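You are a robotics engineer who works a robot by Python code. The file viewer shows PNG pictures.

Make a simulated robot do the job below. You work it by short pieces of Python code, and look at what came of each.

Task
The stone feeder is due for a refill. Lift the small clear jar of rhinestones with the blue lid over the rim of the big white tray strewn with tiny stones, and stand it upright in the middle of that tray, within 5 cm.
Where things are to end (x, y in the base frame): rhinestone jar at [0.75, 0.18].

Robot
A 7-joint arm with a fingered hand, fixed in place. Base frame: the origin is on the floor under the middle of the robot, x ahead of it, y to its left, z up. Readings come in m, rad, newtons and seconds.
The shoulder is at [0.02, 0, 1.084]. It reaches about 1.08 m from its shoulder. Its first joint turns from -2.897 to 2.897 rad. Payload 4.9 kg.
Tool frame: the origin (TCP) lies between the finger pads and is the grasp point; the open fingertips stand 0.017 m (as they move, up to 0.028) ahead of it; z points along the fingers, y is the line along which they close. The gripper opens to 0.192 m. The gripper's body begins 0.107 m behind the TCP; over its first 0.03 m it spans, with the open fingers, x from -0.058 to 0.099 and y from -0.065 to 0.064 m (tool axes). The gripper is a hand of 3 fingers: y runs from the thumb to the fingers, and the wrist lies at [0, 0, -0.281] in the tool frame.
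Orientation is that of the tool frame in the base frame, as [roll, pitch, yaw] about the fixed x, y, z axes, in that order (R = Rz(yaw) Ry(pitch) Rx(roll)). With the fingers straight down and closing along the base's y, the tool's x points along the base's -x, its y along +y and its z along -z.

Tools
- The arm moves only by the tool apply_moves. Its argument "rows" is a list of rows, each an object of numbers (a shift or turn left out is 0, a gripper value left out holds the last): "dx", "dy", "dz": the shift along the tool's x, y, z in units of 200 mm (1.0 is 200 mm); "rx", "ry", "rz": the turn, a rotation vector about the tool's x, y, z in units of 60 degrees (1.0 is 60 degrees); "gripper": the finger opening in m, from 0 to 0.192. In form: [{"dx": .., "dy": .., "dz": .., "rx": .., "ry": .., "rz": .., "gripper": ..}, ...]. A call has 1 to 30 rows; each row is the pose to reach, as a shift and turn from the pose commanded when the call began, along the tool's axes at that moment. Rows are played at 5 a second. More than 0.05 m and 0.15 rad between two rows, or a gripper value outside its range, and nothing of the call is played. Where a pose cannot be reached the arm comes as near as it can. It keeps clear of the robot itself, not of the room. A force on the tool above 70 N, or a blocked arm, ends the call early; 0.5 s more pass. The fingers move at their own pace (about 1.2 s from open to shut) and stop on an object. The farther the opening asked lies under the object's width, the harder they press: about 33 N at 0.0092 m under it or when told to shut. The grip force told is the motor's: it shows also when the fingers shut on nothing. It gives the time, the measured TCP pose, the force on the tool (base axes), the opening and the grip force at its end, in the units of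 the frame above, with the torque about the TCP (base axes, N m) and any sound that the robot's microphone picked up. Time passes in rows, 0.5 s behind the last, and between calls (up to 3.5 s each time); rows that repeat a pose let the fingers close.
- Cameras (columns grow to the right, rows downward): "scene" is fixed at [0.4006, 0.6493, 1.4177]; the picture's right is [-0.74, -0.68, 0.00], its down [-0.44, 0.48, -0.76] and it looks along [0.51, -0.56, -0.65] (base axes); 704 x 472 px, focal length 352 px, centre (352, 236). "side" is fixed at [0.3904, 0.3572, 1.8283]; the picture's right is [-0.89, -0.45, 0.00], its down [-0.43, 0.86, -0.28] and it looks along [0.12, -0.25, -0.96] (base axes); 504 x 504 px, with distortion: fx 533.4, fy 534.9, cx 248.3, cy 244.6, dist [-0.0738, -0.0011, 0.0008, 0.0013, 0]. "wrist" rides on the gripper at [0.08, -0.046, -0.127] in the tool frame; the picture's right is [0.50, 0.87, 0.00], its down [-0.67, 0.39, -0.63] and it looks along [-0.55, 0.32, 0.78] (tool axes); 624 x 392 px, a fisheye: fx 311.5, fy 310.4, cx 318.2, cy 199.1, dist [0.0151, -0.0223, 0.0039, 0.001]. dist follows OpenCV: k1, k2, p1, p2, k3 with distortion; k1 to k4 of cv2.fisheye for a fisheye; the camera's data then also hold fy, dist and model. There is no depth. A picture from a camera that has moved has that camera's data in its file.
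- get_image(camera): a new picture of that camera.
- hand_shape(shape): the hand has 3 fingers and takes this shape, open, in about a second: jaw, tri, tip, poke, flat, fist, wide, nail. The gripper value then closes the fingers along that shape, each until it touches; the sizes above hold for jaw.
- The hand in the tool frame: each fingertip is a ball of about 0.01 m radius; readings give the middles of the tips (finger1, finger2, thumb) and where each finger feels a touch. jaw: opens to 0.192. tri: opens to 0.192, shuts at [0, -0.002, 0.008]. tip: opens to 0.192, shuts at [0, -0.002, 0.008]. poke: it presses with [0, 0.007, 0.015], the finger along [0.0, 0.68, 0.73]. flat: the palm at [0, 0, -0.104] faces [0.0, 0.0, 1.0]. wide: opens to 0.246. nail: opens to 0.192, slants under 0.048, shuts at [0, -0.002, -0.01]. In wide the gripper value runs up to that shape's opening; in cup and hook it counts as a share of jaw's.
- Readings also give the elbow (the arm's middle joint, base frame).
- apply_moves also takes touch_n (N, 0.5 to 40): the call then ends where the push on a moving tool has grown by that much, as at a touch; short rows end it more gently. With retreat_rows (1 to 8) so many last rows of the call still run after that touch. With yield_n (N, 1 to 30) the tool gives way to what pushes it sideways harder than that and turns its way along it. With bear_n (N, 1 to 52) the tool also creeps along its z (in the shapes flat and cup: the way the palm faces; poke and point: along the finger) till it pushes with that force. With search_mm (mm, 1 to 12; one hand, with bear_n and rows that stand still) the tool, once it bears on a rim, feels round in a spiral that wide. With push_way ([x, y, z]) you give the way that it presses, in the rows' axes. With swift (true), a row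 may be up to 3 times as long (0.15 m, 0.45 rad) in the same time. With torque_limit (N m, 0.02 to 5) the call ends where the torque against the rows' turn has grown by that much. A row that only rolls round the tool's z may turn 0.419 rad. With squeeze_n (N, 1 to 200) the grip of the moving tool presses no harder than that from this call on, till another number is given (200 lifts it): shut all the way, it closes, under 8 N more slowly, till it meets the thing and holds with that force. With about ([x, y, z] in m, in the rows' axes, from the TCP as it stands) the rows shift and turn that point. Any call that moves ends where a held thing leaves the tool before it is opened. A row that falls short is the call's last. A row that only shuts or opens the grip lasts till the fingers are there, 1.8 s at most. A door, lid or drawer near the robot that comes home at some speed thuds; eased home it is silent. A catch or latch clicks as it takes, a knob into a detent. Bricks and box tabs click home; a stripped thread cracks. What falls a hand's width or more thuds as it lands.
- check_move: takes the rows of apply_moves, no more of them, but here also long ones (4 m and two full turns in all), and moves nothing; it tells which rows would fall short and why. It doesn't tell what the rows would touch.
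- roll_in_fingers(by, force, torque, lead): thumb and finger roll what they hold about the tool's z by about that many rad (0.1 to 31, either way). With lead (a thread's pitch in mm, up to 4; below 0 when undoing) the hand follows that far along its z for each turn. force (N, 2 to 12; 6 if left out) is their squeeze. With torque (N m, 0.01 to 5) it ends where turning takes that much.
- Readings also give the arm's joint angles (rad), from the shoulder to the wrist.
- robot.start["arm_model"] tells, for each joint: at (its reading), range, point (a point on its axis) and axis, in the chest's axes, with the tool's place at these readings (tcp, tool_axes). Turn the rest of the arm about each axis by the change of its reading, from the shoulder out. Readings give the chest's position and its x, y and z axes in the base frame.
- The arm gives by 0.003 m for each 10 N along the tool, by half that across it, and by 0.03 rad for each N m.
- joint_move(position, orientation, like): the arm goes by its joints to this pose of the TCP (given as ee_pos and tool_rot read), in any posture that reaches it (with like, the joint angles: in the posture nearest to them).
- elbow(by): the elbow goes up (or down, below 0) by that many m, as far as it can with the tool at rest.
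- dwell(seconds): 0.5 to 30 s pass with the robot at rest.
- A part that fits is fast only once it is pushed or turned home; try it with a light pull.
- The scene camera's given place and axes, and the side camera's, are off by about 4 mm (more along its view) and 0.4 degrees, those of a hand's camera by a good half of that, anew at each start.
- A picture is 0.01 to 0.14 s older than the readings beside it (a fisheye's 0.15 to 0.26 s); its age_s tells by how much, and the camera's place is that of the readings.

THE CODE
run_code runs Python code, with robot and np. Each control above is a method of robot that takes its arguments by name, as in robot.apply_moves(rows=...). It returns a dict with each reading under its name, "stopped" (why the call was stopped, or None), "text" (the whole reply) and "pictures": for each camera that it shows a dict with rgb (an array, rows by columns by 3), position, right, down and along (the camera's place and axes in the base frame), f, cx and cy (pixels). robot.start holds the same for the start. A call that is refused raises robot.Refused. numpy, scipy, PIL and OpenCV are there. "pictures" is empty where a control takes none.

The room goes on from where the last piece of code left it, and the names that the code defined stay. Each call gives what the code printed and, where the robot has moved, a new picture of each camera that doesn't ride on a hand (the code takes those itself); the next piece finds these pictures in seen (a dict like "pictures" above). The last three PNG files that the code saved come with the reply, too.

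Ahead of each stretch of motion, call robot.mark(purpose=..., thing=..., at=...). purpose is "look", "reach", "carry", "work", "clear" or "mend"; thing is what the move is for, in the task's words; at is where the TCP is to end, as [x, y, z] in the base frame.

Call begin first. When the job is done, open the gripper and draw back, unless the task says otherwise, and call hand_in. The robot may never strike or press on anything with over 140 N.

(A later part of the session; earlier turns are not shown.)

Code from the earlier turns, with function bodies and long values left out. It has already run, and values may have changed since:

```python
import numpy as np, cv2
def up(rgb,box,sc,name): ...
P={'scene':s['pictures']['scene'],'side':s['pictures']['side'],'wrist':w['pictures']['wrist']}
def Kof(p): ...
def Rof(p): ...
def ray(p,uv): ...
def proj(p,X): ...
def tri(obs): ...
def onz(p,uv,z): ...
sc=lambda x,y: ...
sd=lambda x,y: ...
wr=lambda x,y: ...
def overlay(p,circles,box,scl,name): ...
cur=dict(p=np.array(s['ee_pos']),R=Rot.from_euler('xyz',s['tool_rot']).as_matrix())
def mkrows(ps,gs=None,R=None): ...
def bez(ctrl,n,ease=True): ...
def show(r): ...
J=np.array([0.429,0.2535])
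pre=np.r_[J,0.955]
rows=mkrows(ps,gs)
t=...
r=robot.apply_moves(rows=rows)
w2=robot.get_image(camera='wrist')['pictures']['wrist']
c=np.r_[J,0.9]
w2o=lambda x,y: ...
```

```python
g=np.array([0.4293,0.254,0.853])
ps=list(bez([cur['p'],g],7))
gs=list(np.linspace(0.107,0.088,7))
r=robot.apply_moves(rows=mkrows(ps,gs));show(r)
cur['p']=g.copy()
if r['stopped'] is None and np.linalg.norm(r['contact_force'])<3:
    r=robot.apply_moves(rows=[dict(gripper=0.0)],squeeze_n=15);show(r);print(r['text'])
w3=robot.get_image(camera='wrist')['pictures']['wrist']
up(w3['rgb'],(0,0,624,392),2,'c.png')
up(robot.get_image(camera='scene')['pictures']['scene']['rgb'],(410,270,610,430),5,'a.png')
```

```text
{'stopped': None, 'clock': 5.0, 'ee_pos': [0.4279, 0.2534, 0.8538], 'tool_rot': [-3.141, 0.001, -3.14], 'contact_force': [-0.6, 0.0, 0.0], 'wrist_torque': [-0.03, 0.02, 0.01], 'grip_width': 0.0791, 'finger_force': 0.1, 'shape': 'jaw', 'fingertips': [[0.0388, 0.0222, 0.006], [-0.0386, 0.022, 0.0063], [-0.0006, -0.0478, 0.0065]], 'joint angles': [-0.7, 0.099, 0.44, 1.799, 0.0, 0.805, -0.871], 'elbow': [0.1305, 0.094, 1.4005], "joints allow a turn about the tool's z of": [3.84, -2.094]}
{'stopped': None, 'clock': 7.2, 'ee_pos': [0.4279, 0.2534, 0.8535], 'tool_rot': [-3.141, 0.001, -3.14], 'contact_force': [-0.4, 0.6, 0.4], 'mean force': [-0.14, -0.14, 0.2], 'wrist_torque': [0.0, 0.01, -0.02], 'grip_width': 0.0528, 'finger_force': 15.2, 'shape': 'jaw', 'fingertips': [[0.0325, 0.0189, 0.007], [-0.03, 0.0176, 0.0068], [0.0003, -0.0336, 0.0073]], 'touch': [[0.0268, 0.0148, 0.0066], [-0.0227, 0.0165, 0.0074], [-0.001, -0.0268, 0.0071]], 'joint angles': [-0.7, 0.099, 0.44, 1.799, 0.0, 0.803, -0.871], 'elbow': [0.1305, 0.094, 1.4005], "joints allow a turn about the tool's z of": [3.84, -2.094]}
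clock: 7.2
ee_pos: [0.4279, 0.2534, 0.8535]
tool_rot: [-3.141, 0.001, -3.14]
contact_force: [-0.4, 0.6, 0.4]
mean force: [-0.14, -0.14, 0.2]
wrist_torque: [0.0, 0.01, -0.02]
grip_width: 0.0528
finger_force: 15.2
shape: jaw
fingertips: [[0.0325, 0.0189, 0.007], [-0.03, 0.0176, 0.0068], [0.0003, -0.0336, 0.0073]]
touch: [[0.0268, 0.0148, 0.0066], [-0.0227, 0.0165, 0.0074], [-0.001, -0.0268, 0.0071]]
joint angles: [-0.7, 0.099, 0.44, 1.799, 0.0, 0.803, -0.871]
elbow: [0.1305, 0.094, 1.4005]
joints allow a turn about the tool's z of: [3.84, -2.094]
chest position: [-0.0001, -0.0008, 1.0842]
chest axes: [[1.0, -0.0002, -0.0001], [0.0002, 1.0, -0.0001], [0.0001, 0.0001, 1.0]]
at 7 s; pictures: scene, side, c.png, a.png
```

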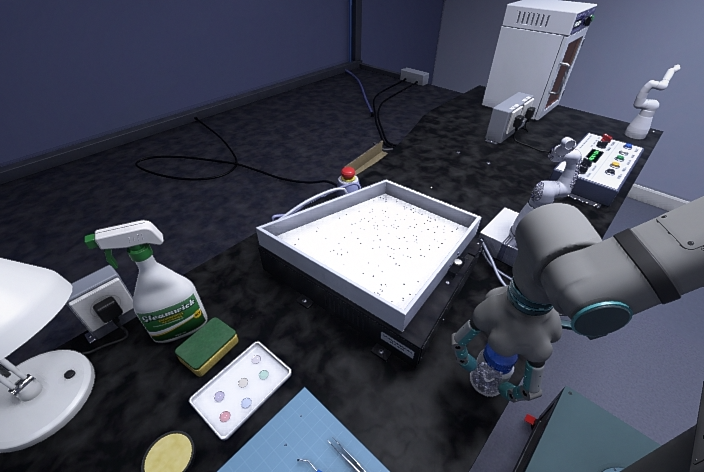

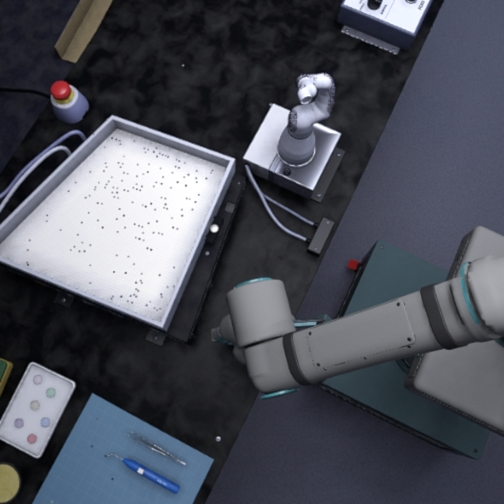

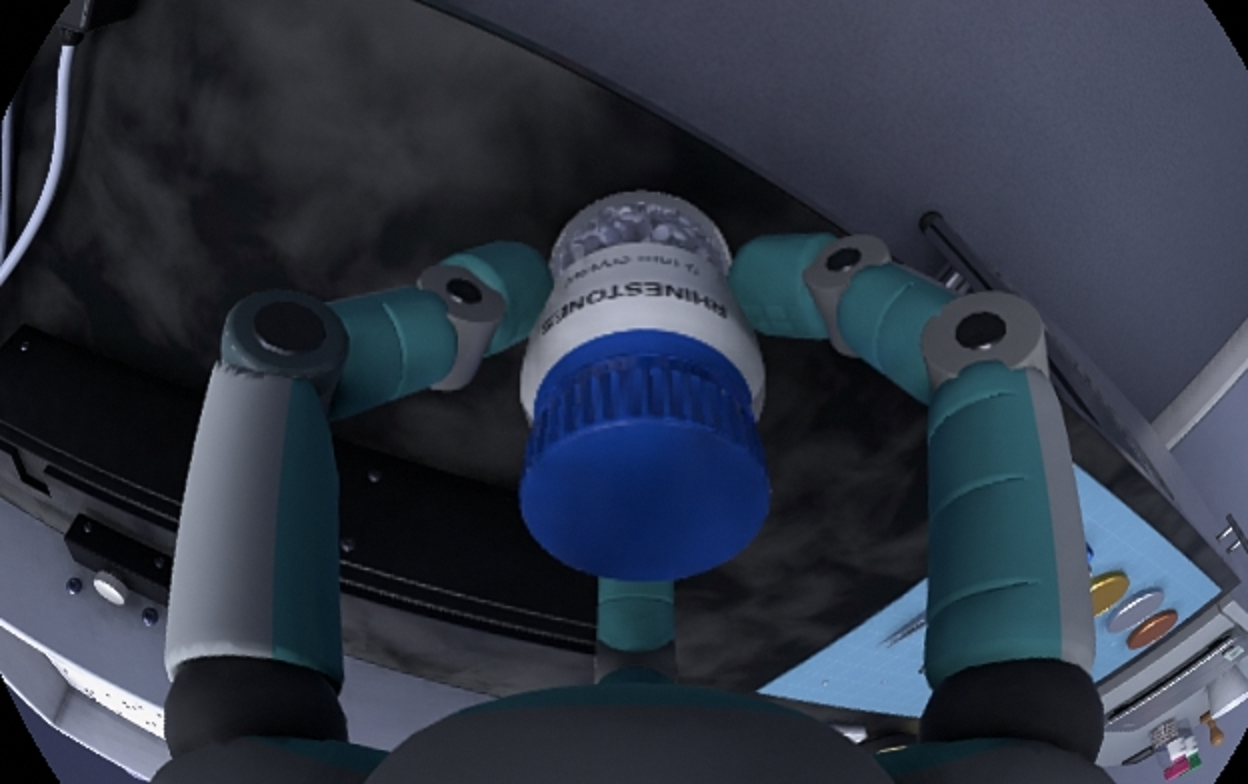

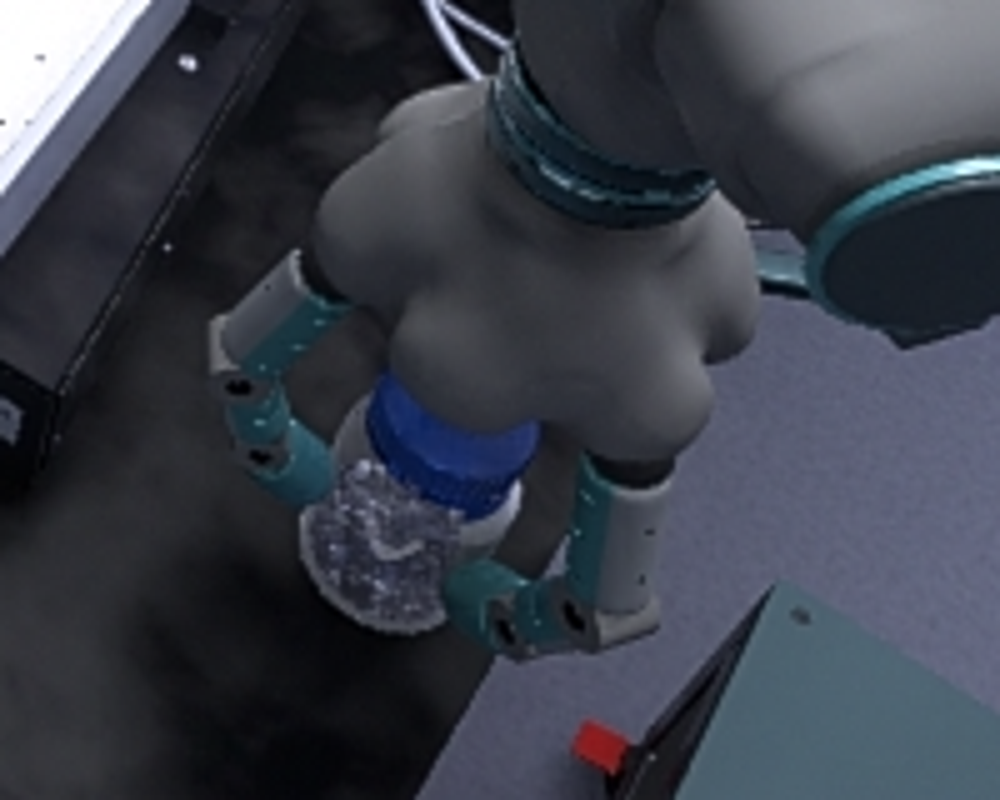

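```python
T=np.array([0.751,0.179])
above=np.r_[T,0.972]
p0=cur['p']
ps=bez([p0,[p0[0],p0[1],1.02],[p0[0]-0.01,p0[1],1.07],[0.60,0.214,1.045],[T[0],T[1],1.035],above],24)
print(np.c_[ps,ps[:,2]-0.054].round(3),np.linalg.norm(np.diff(ps,axis=0),axis=1).max())
# jar bottom must be 3 cm over the rim wherever the jar or fingers are over the feeder's near wall
m=(ps[:,0]>0.52)&(ps[:,0]<0.66)
clear=(ps[m,2]-0.054-0.932).min();print('clearance',clear)
rows=mkrows(ps)
t=robot.check_move(rows=rows)['text'];print(t)
if clear>0.028 and t.startswith('every'):
    robot.mark(purpose='carry',thing='rhinestone jar',at=[float(T[0]),float(T[1]),0.948])
    r=robot.apply_moves(rows=rows);show(r)
    cur['p']=above.copy()
    w4=robot.get_image(camera='wrist')['pictures']['wrist']
    up(w4['rgb'],(0,0,624,392),2,'c.png')
    up(robot.get_image(camera='scene')['pictures']['scene']['rgb'],(250,120,490,340),5,'a.png')
```

```text
[[0.429 0.254 0.855 0.801]
 [0.429 0.254 0.861 0.807]
 [0.429 0.254 0.872 0.818]
 [0.429 0.254 0.886 0.832]
 [0.429 0.254 0.904 0.85 ]
 [0.43  0.254 0.926 0.872]
 [0.432 0.253 0.95  0.896]
 [0.438 0.252 0.976 0.922]
 [0.451 0.248 1.002 0.948]
 [0.473 0.243 1.022 0.968]
 [0.502 0.236 1.033 0.979]
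 [0.533 0.229 1.039 0.985]
 [0.565 0.222 1.04  0.986]
 [0.596 0.215 1.039 0.985]
 [0.625 0.208 1.035 0.981]
 [0.653 0.201 1.031 0.977]
 [0.679 0.196 1.025 0.971]
 [0.702 0.19  1.018 0.964]
 [0.721 0.186 1.009 0.955]
 [0.736 0.183 1.    0.946]
 [0.745 0.18  0.99  0.936]
 [0.75  0.179 0.98  0.926]
 [0.751 0.179 0.974 0.92 ]
 [0.751 0.179 0.972 0.918]] 0.03235102401761757
clearance 0.04473706841247116
every row is in reach
fingertips at the last pose, as now bent (base frame): [[0.719, 0.198, 0.965], [0.781, 0.197, 0.965], [0.751, 0.146, 0.965]]
{'stopped': None, 'clock': 12.4, 'ee_pos': [0.7513, 0.1797, 0.972], 'tool_rot': [-3.141, 0.001, -3.14], 'contact_force': [0.3, -0.4, -1.9], 'wrist_torque': [0.0, -0.01, 0.03], 'grip_width': 0.0525, 'finger_force': 15.2, 'shape': 'jaw', 'fingertips': [[0.0318, 0.0178, 0.007], [-0.03, 0.0176, 0.0068], [0.0003, -0.0336, 0.0073]], 'touch': [[0.0264, 0.0142, 0.007], [-0.0235, 0.0145, 0.0063], [0.0004, -0.0274, 0.0066]], 'joint angles': [-0.33, 1.002, 0.017, 0.62, 0.0, 1.503, -1.239], 'elbow': [0.3297, 0.1051, 1.2412], "joints allow a turn about the tool's z of": [4.189, -1.745]}
at 12 s; pictures: scene, side, c.png, a.png
```

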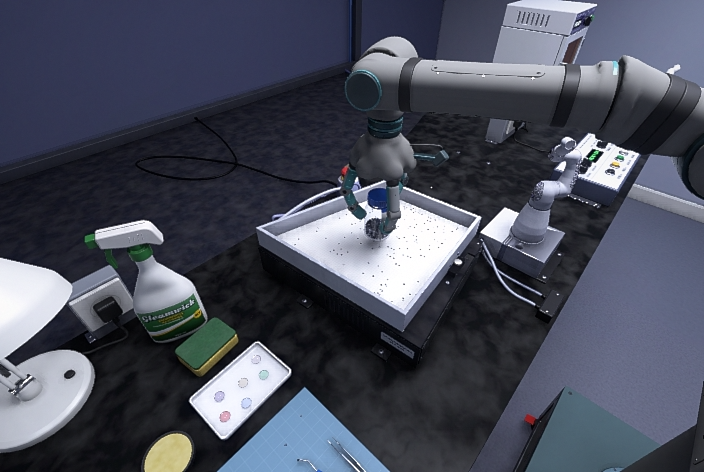

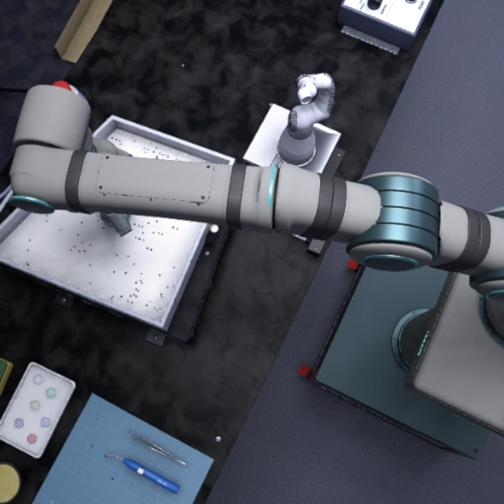

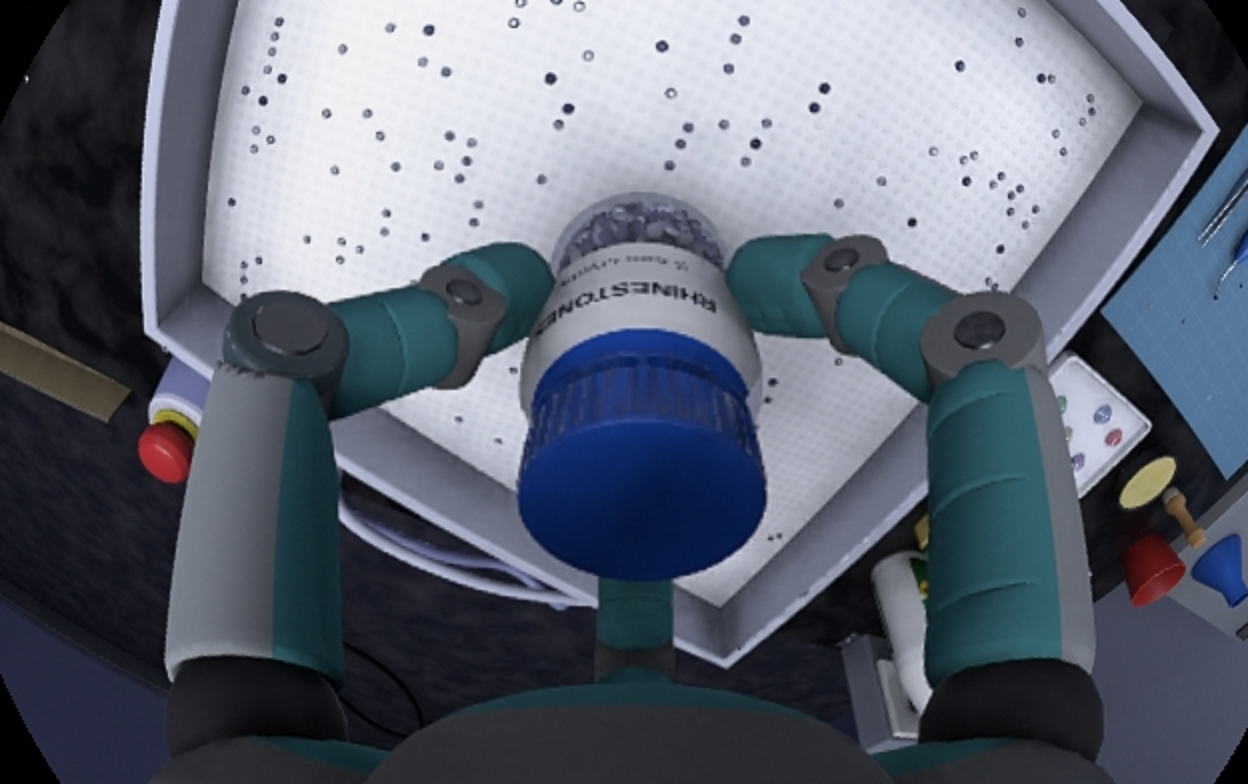

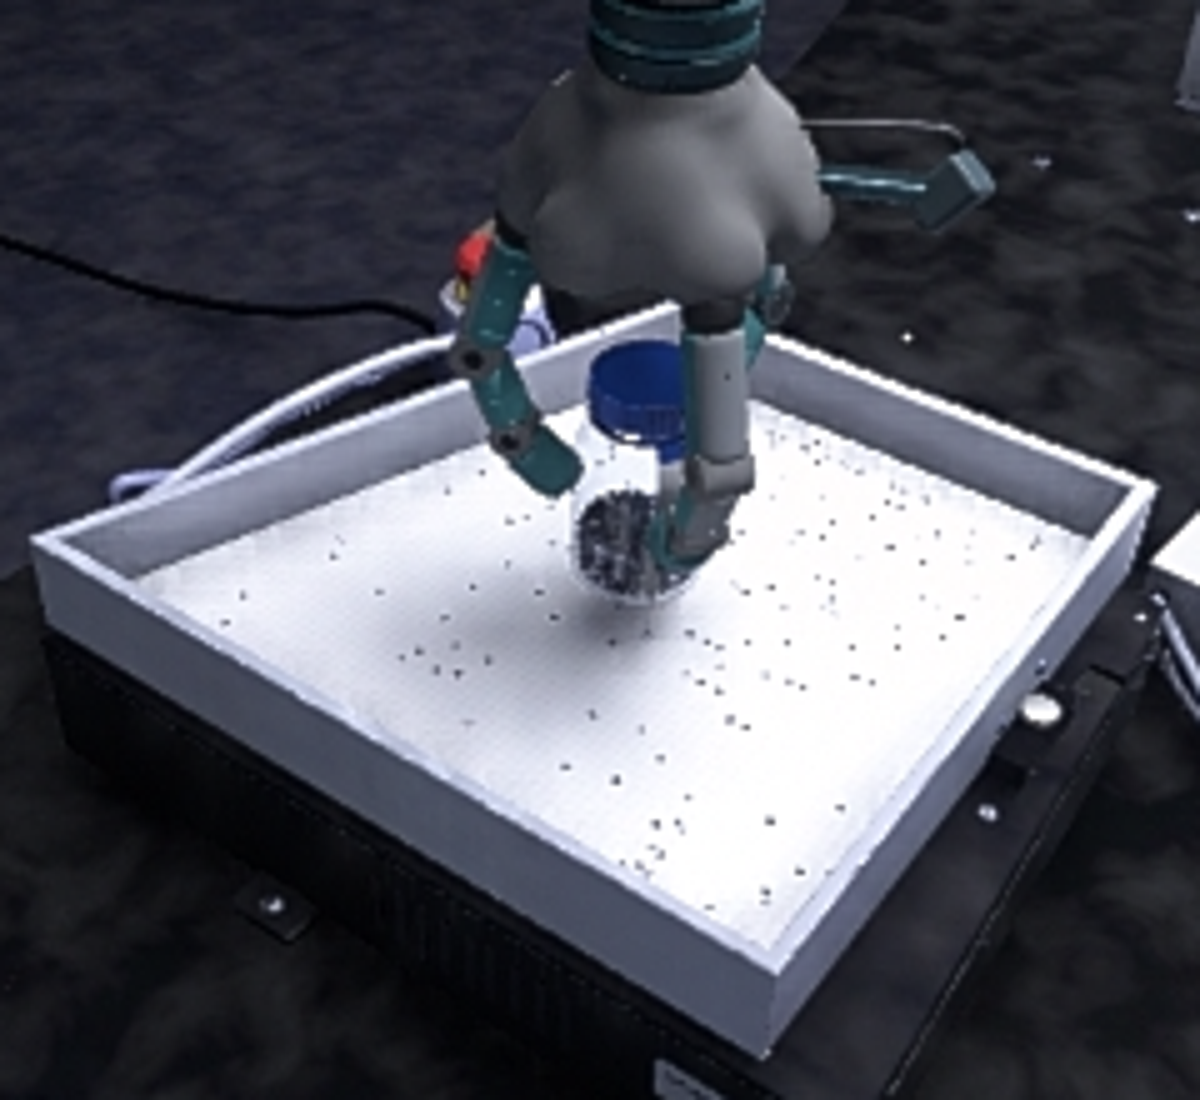

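```python
zs=[0.967,0.962,0.958,0.955,0.952,0.950,0.948,0.946,0.944,0.942,0.940,0.938]
r=robot.apply_moves(rows=mkrows([np.r_[T,z] for z in zs]),touch_n=3);show(r);print(r['text'])
w5=robot.get_image(camera='wrist')['pictures']['wrist']
up(w5['rgb'],(0,0,624,392),2,'c.png')
up(robot.get_image(camera='scene')['pictures']['scene']['rgb'],(310,160,450,280),8,'a.png')
```

```text
{'stopped': "stopped in row 10: the force on the tool changed by as much as was asked; the commanded pose now lies on the row's line, as far along as the tool got", 'clock': 15.0, 'ee_pos': [0.7505, 0.1798, 0.9474], 'tool_rot': [-3.141, 0.001, -3.14], 'contact_force': [0.4, -0.1, -0.6], 'wrist_torque': [0.03, 0.02, 0.01], 'grip_width': 0.0524, 'finger_force': 15.3, 'shape': 'jaw', 'fingertips': [[0.031, 0.0189, 0.0068], [-0.0297, 0.0162, 0.0067], [0.0003, -0.0336, 0.0073]], 'touch': [[0.0245, 0.015, 0.0064], [-0.0244, 0.0142, 0.0071], [-0.001, -0.0272, 0.0075]], 'joint angles': [-0.33, 0.986, 0.051, 0.66, 0.0, 1.445, -1.239], 'elbow': [0.3275, 0.1073, 1.2388], "joints allow a turn about the tool's z of": [4.189, -1.745], 'stopped in row 10': "the force on the tool changed by as much as was asked; the commanded pose now lies on the row's line, as far along as the tool got"}
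clock: 15.0
ee_pos: [0.7505, 0.1798, 0.9474]
tool_rot: [-3.141, 0.001, -3.14]
contact_force: [0.4, -0.1, -0.6]
wrist_torque: [0.03, 0.02, 0.01]
grip_width: 0.0524
finger_force: 15.3
shape: jaw
fingertips: [[0.031, 0.0189, 0.0068], [-0.0297, 0.0162, 0.0067], [0.0003, -0.0336, 0.0073]]
touch: [[0.0245, 0.015, 0.0064], [-0.0244, 0.0142, 0.0071], [-0.001, -0.0272, 0.0075]]
joint angles: [-0.33, 0.986, 0.051, 0.66, 0.0, 1.445, -1.239]
elbow: [0.3275, 0.1073, 1.2388]
joints allow a turn about the tool's z of: [4.189, -1.745]
chest position: [-0.0001, -0.0008, 1.0842]
chest axes: [[1.0, -0.0002, -0.0001], [0.0002, 1.0, -0.0001], [0.0001, 0.0001, 1.0]]
stopped in row 10: the force on the tool changed by as much as was asked; the commanded pose now lies on the row's line, as far along as the tool got
at 15 s; pictures: scene, side, c.png, a.png
```

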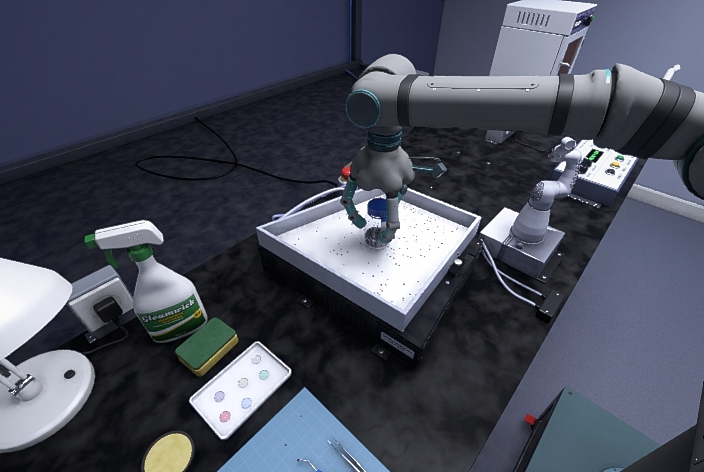

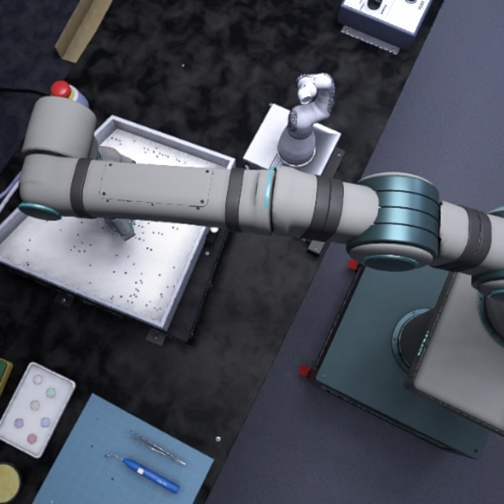

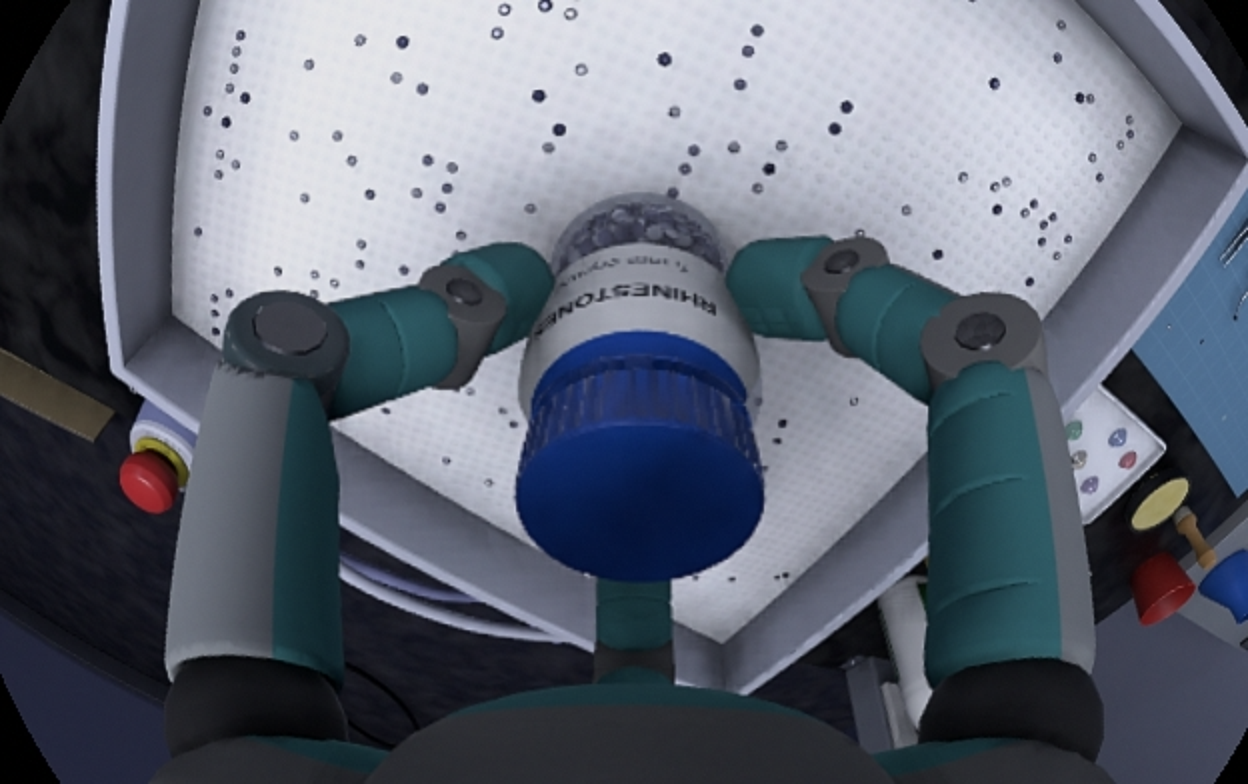

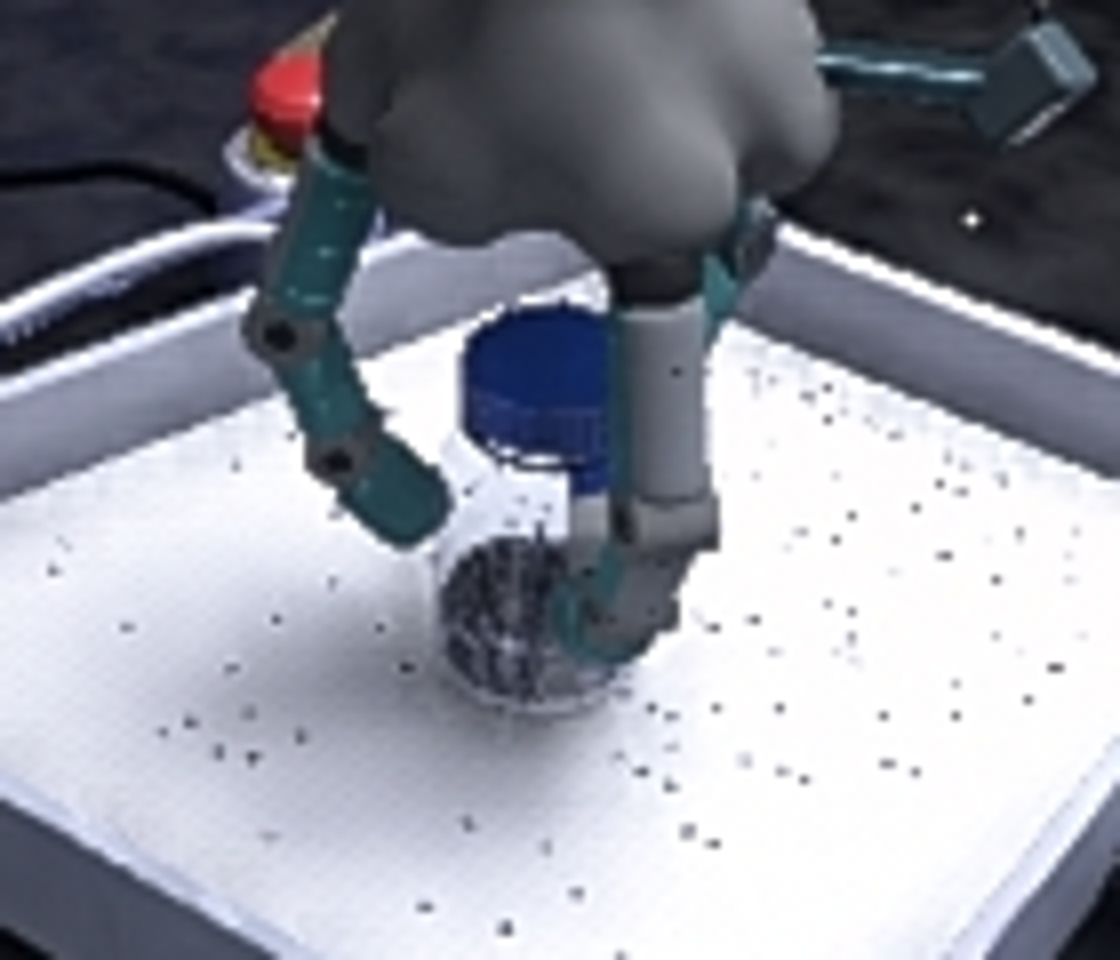

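```python
cur['p']=np.array([T[0],T[1],r['ee_pos'][2]])
end=np.array([0.64,0.155,1.11])
robot.mark(purpose='clear',thing='rhinestone jar',at=[float(x) for x in end])
p0=cur['p']
path=bez([p0,[T[0],T[1],1.03],[T[0]+0.003,T[1],1.075],end],13)
print(path.round(3))
ps=[p0]+list(path); gs=[0.115]*len(ps)
rows=mkrows(ps,gs)
t=robot.check_move(rows=rows)['text'];print(t)
low=path[path[:,2]<1.025]
print('sideways while beside the jar',np.linalg.norm(low[:,:2]-T,axis=1).max())
if t.startswith('every') and np.linalg.norm(low[:,:2]-T,axis=1).max()<0.016:
    r=robot.apply_moves(rows=rows);show(r);cur['p']=end.copy()
    w6=robot.get_image(camera='wrist')['pictures']['wrist']
    s6=robot.get_image(camera='scene')['pictures']['scene']
    c=np.array([0.75,0.18,0.993])
    cs=[(c,.025,(255,0,0)),(c-[0,0,.099],.029,(0,200,0))]
    overlay(w6,cs,(0,0,624,392),2,'c.png')
    overlay(s6,cs,(310,160,450,280),8,'a.png')
```

```text
[[0.751 0.179 0.951]
 [0.751 0.179 0.96 ]
 [0.751 0.179 0.975]
 [0.75  0.179 0.996]
 [0.747 0.178 1.019]
 [0.74  0.176 1.044]
 [0.724 0.173 1.066]
 [0.705 0.169 1.082]
 [0.684 0.164 1.093]
 [0.666 0.16  1.101]
 [0.652 0.158 1.106]
 [0.643 0.156 1.109]
 [0.64  0.155 1.11 ]]
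every row is in reach
fingertips at the last pose, as now bent (base frame): [[0.609, 0.175, 1.102], [0.67, 0.173, 1.102], [0.64, 0.123, 1.102]]
sideways while beside the jar 0.0036848902867818284
{'stopped': None, 'clock': 19.3, 'ee_pos': [0.6395, 0.1555, 1.1112], 'tool_rot': [-3.141, 0.001, -3.14], 'contact_force': [0.2, 0.3, -0.6], 'wrist_torque': [0.01, 0.0, 0.04], 'grip_width': 0.1146, 'finger_force': 0.1, 'shape': 'jaw', 'fingertips': [[0.058, 0.0329, 0.0073], [-0.0581, 0.033, 0.0071], [0.0004, -0.0668, 0.008]], 'joint angles': [-0.353, 0.468, 0.099, 1.063, 0.0, 1.511, -1.218], 'elbow': [0.2199, 0.0715, 1.3792], "joints allow a turn about the tool's z of": [4.189, -1.745]}
at 19 s; pictures: scene, side, c.png, a.png
```

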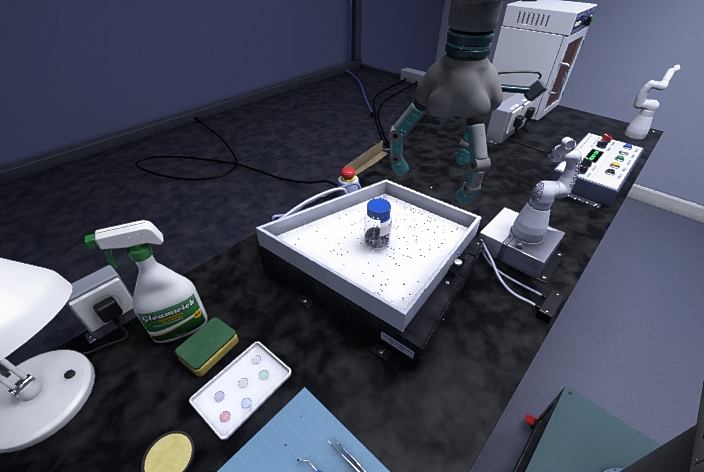

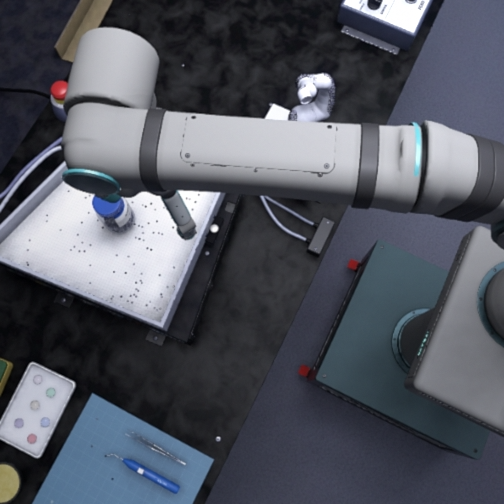

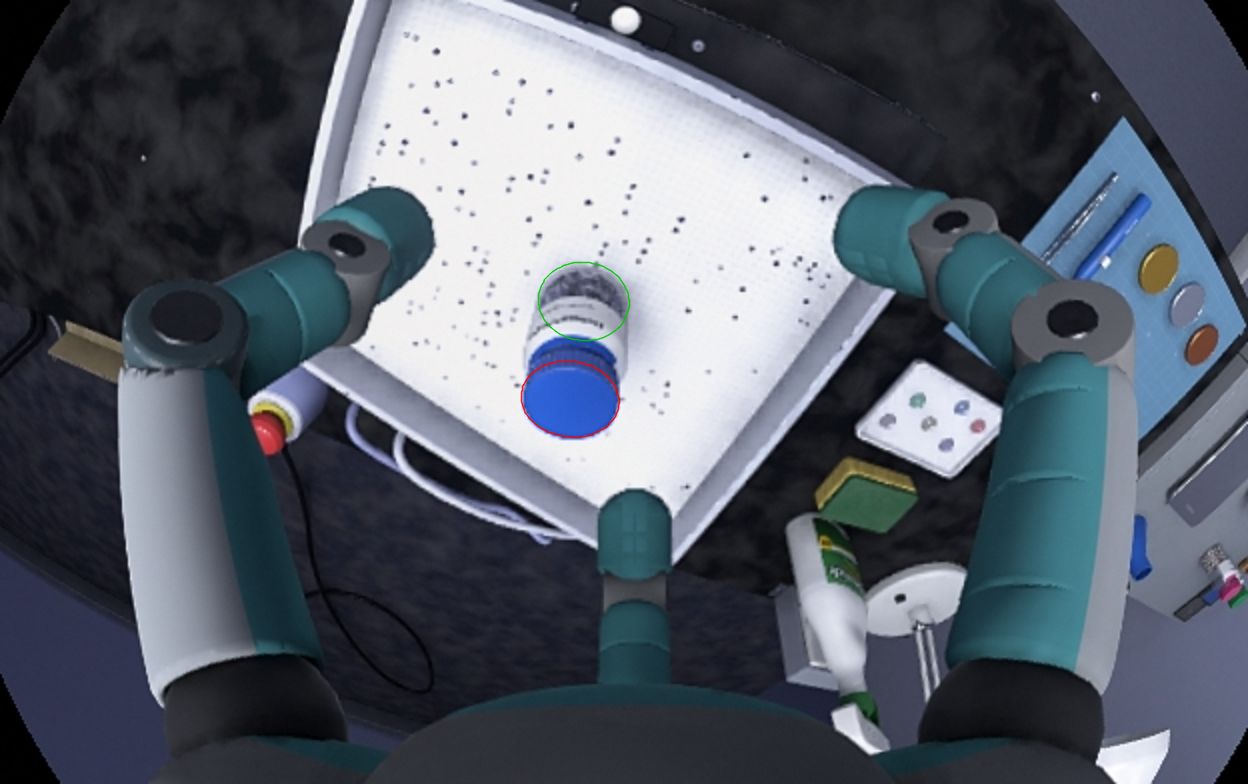

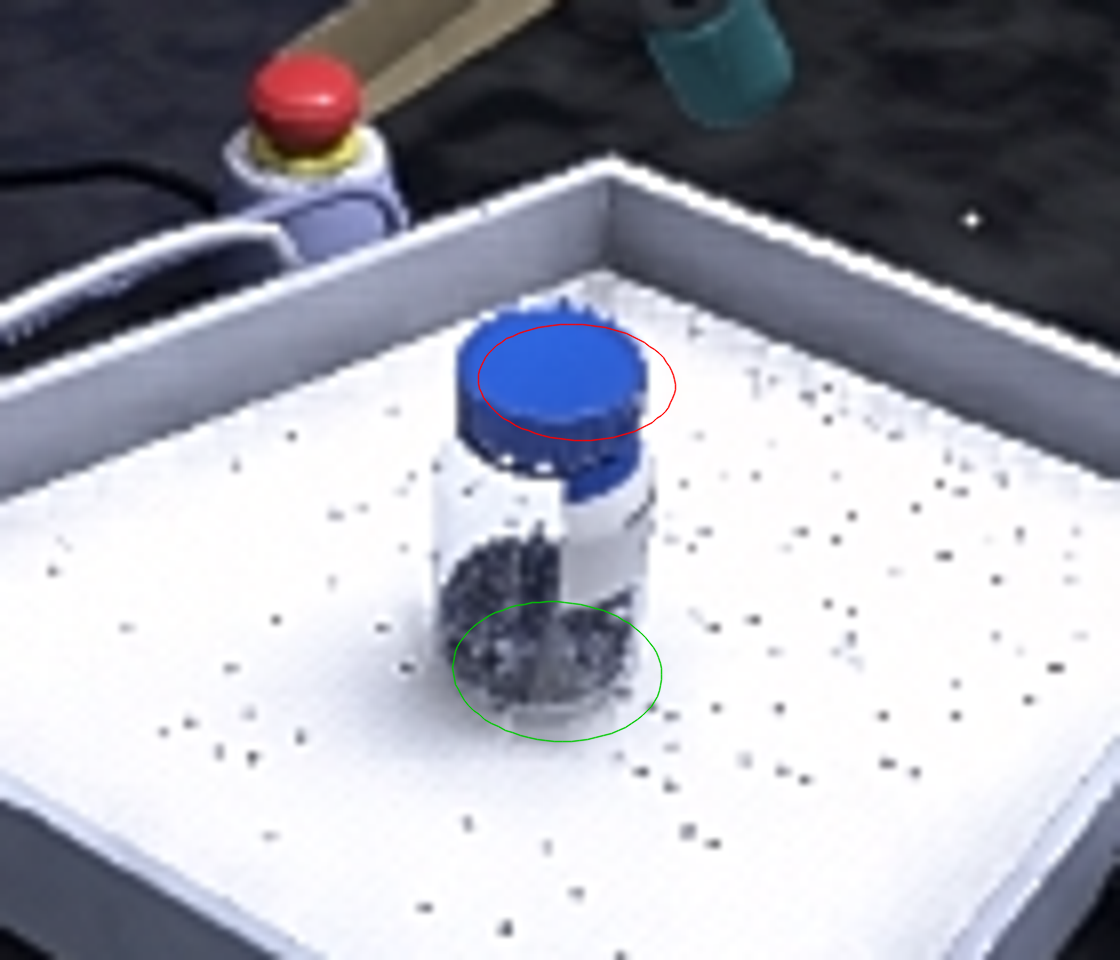

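Request:
hand_in()

```text
Handed in.
```

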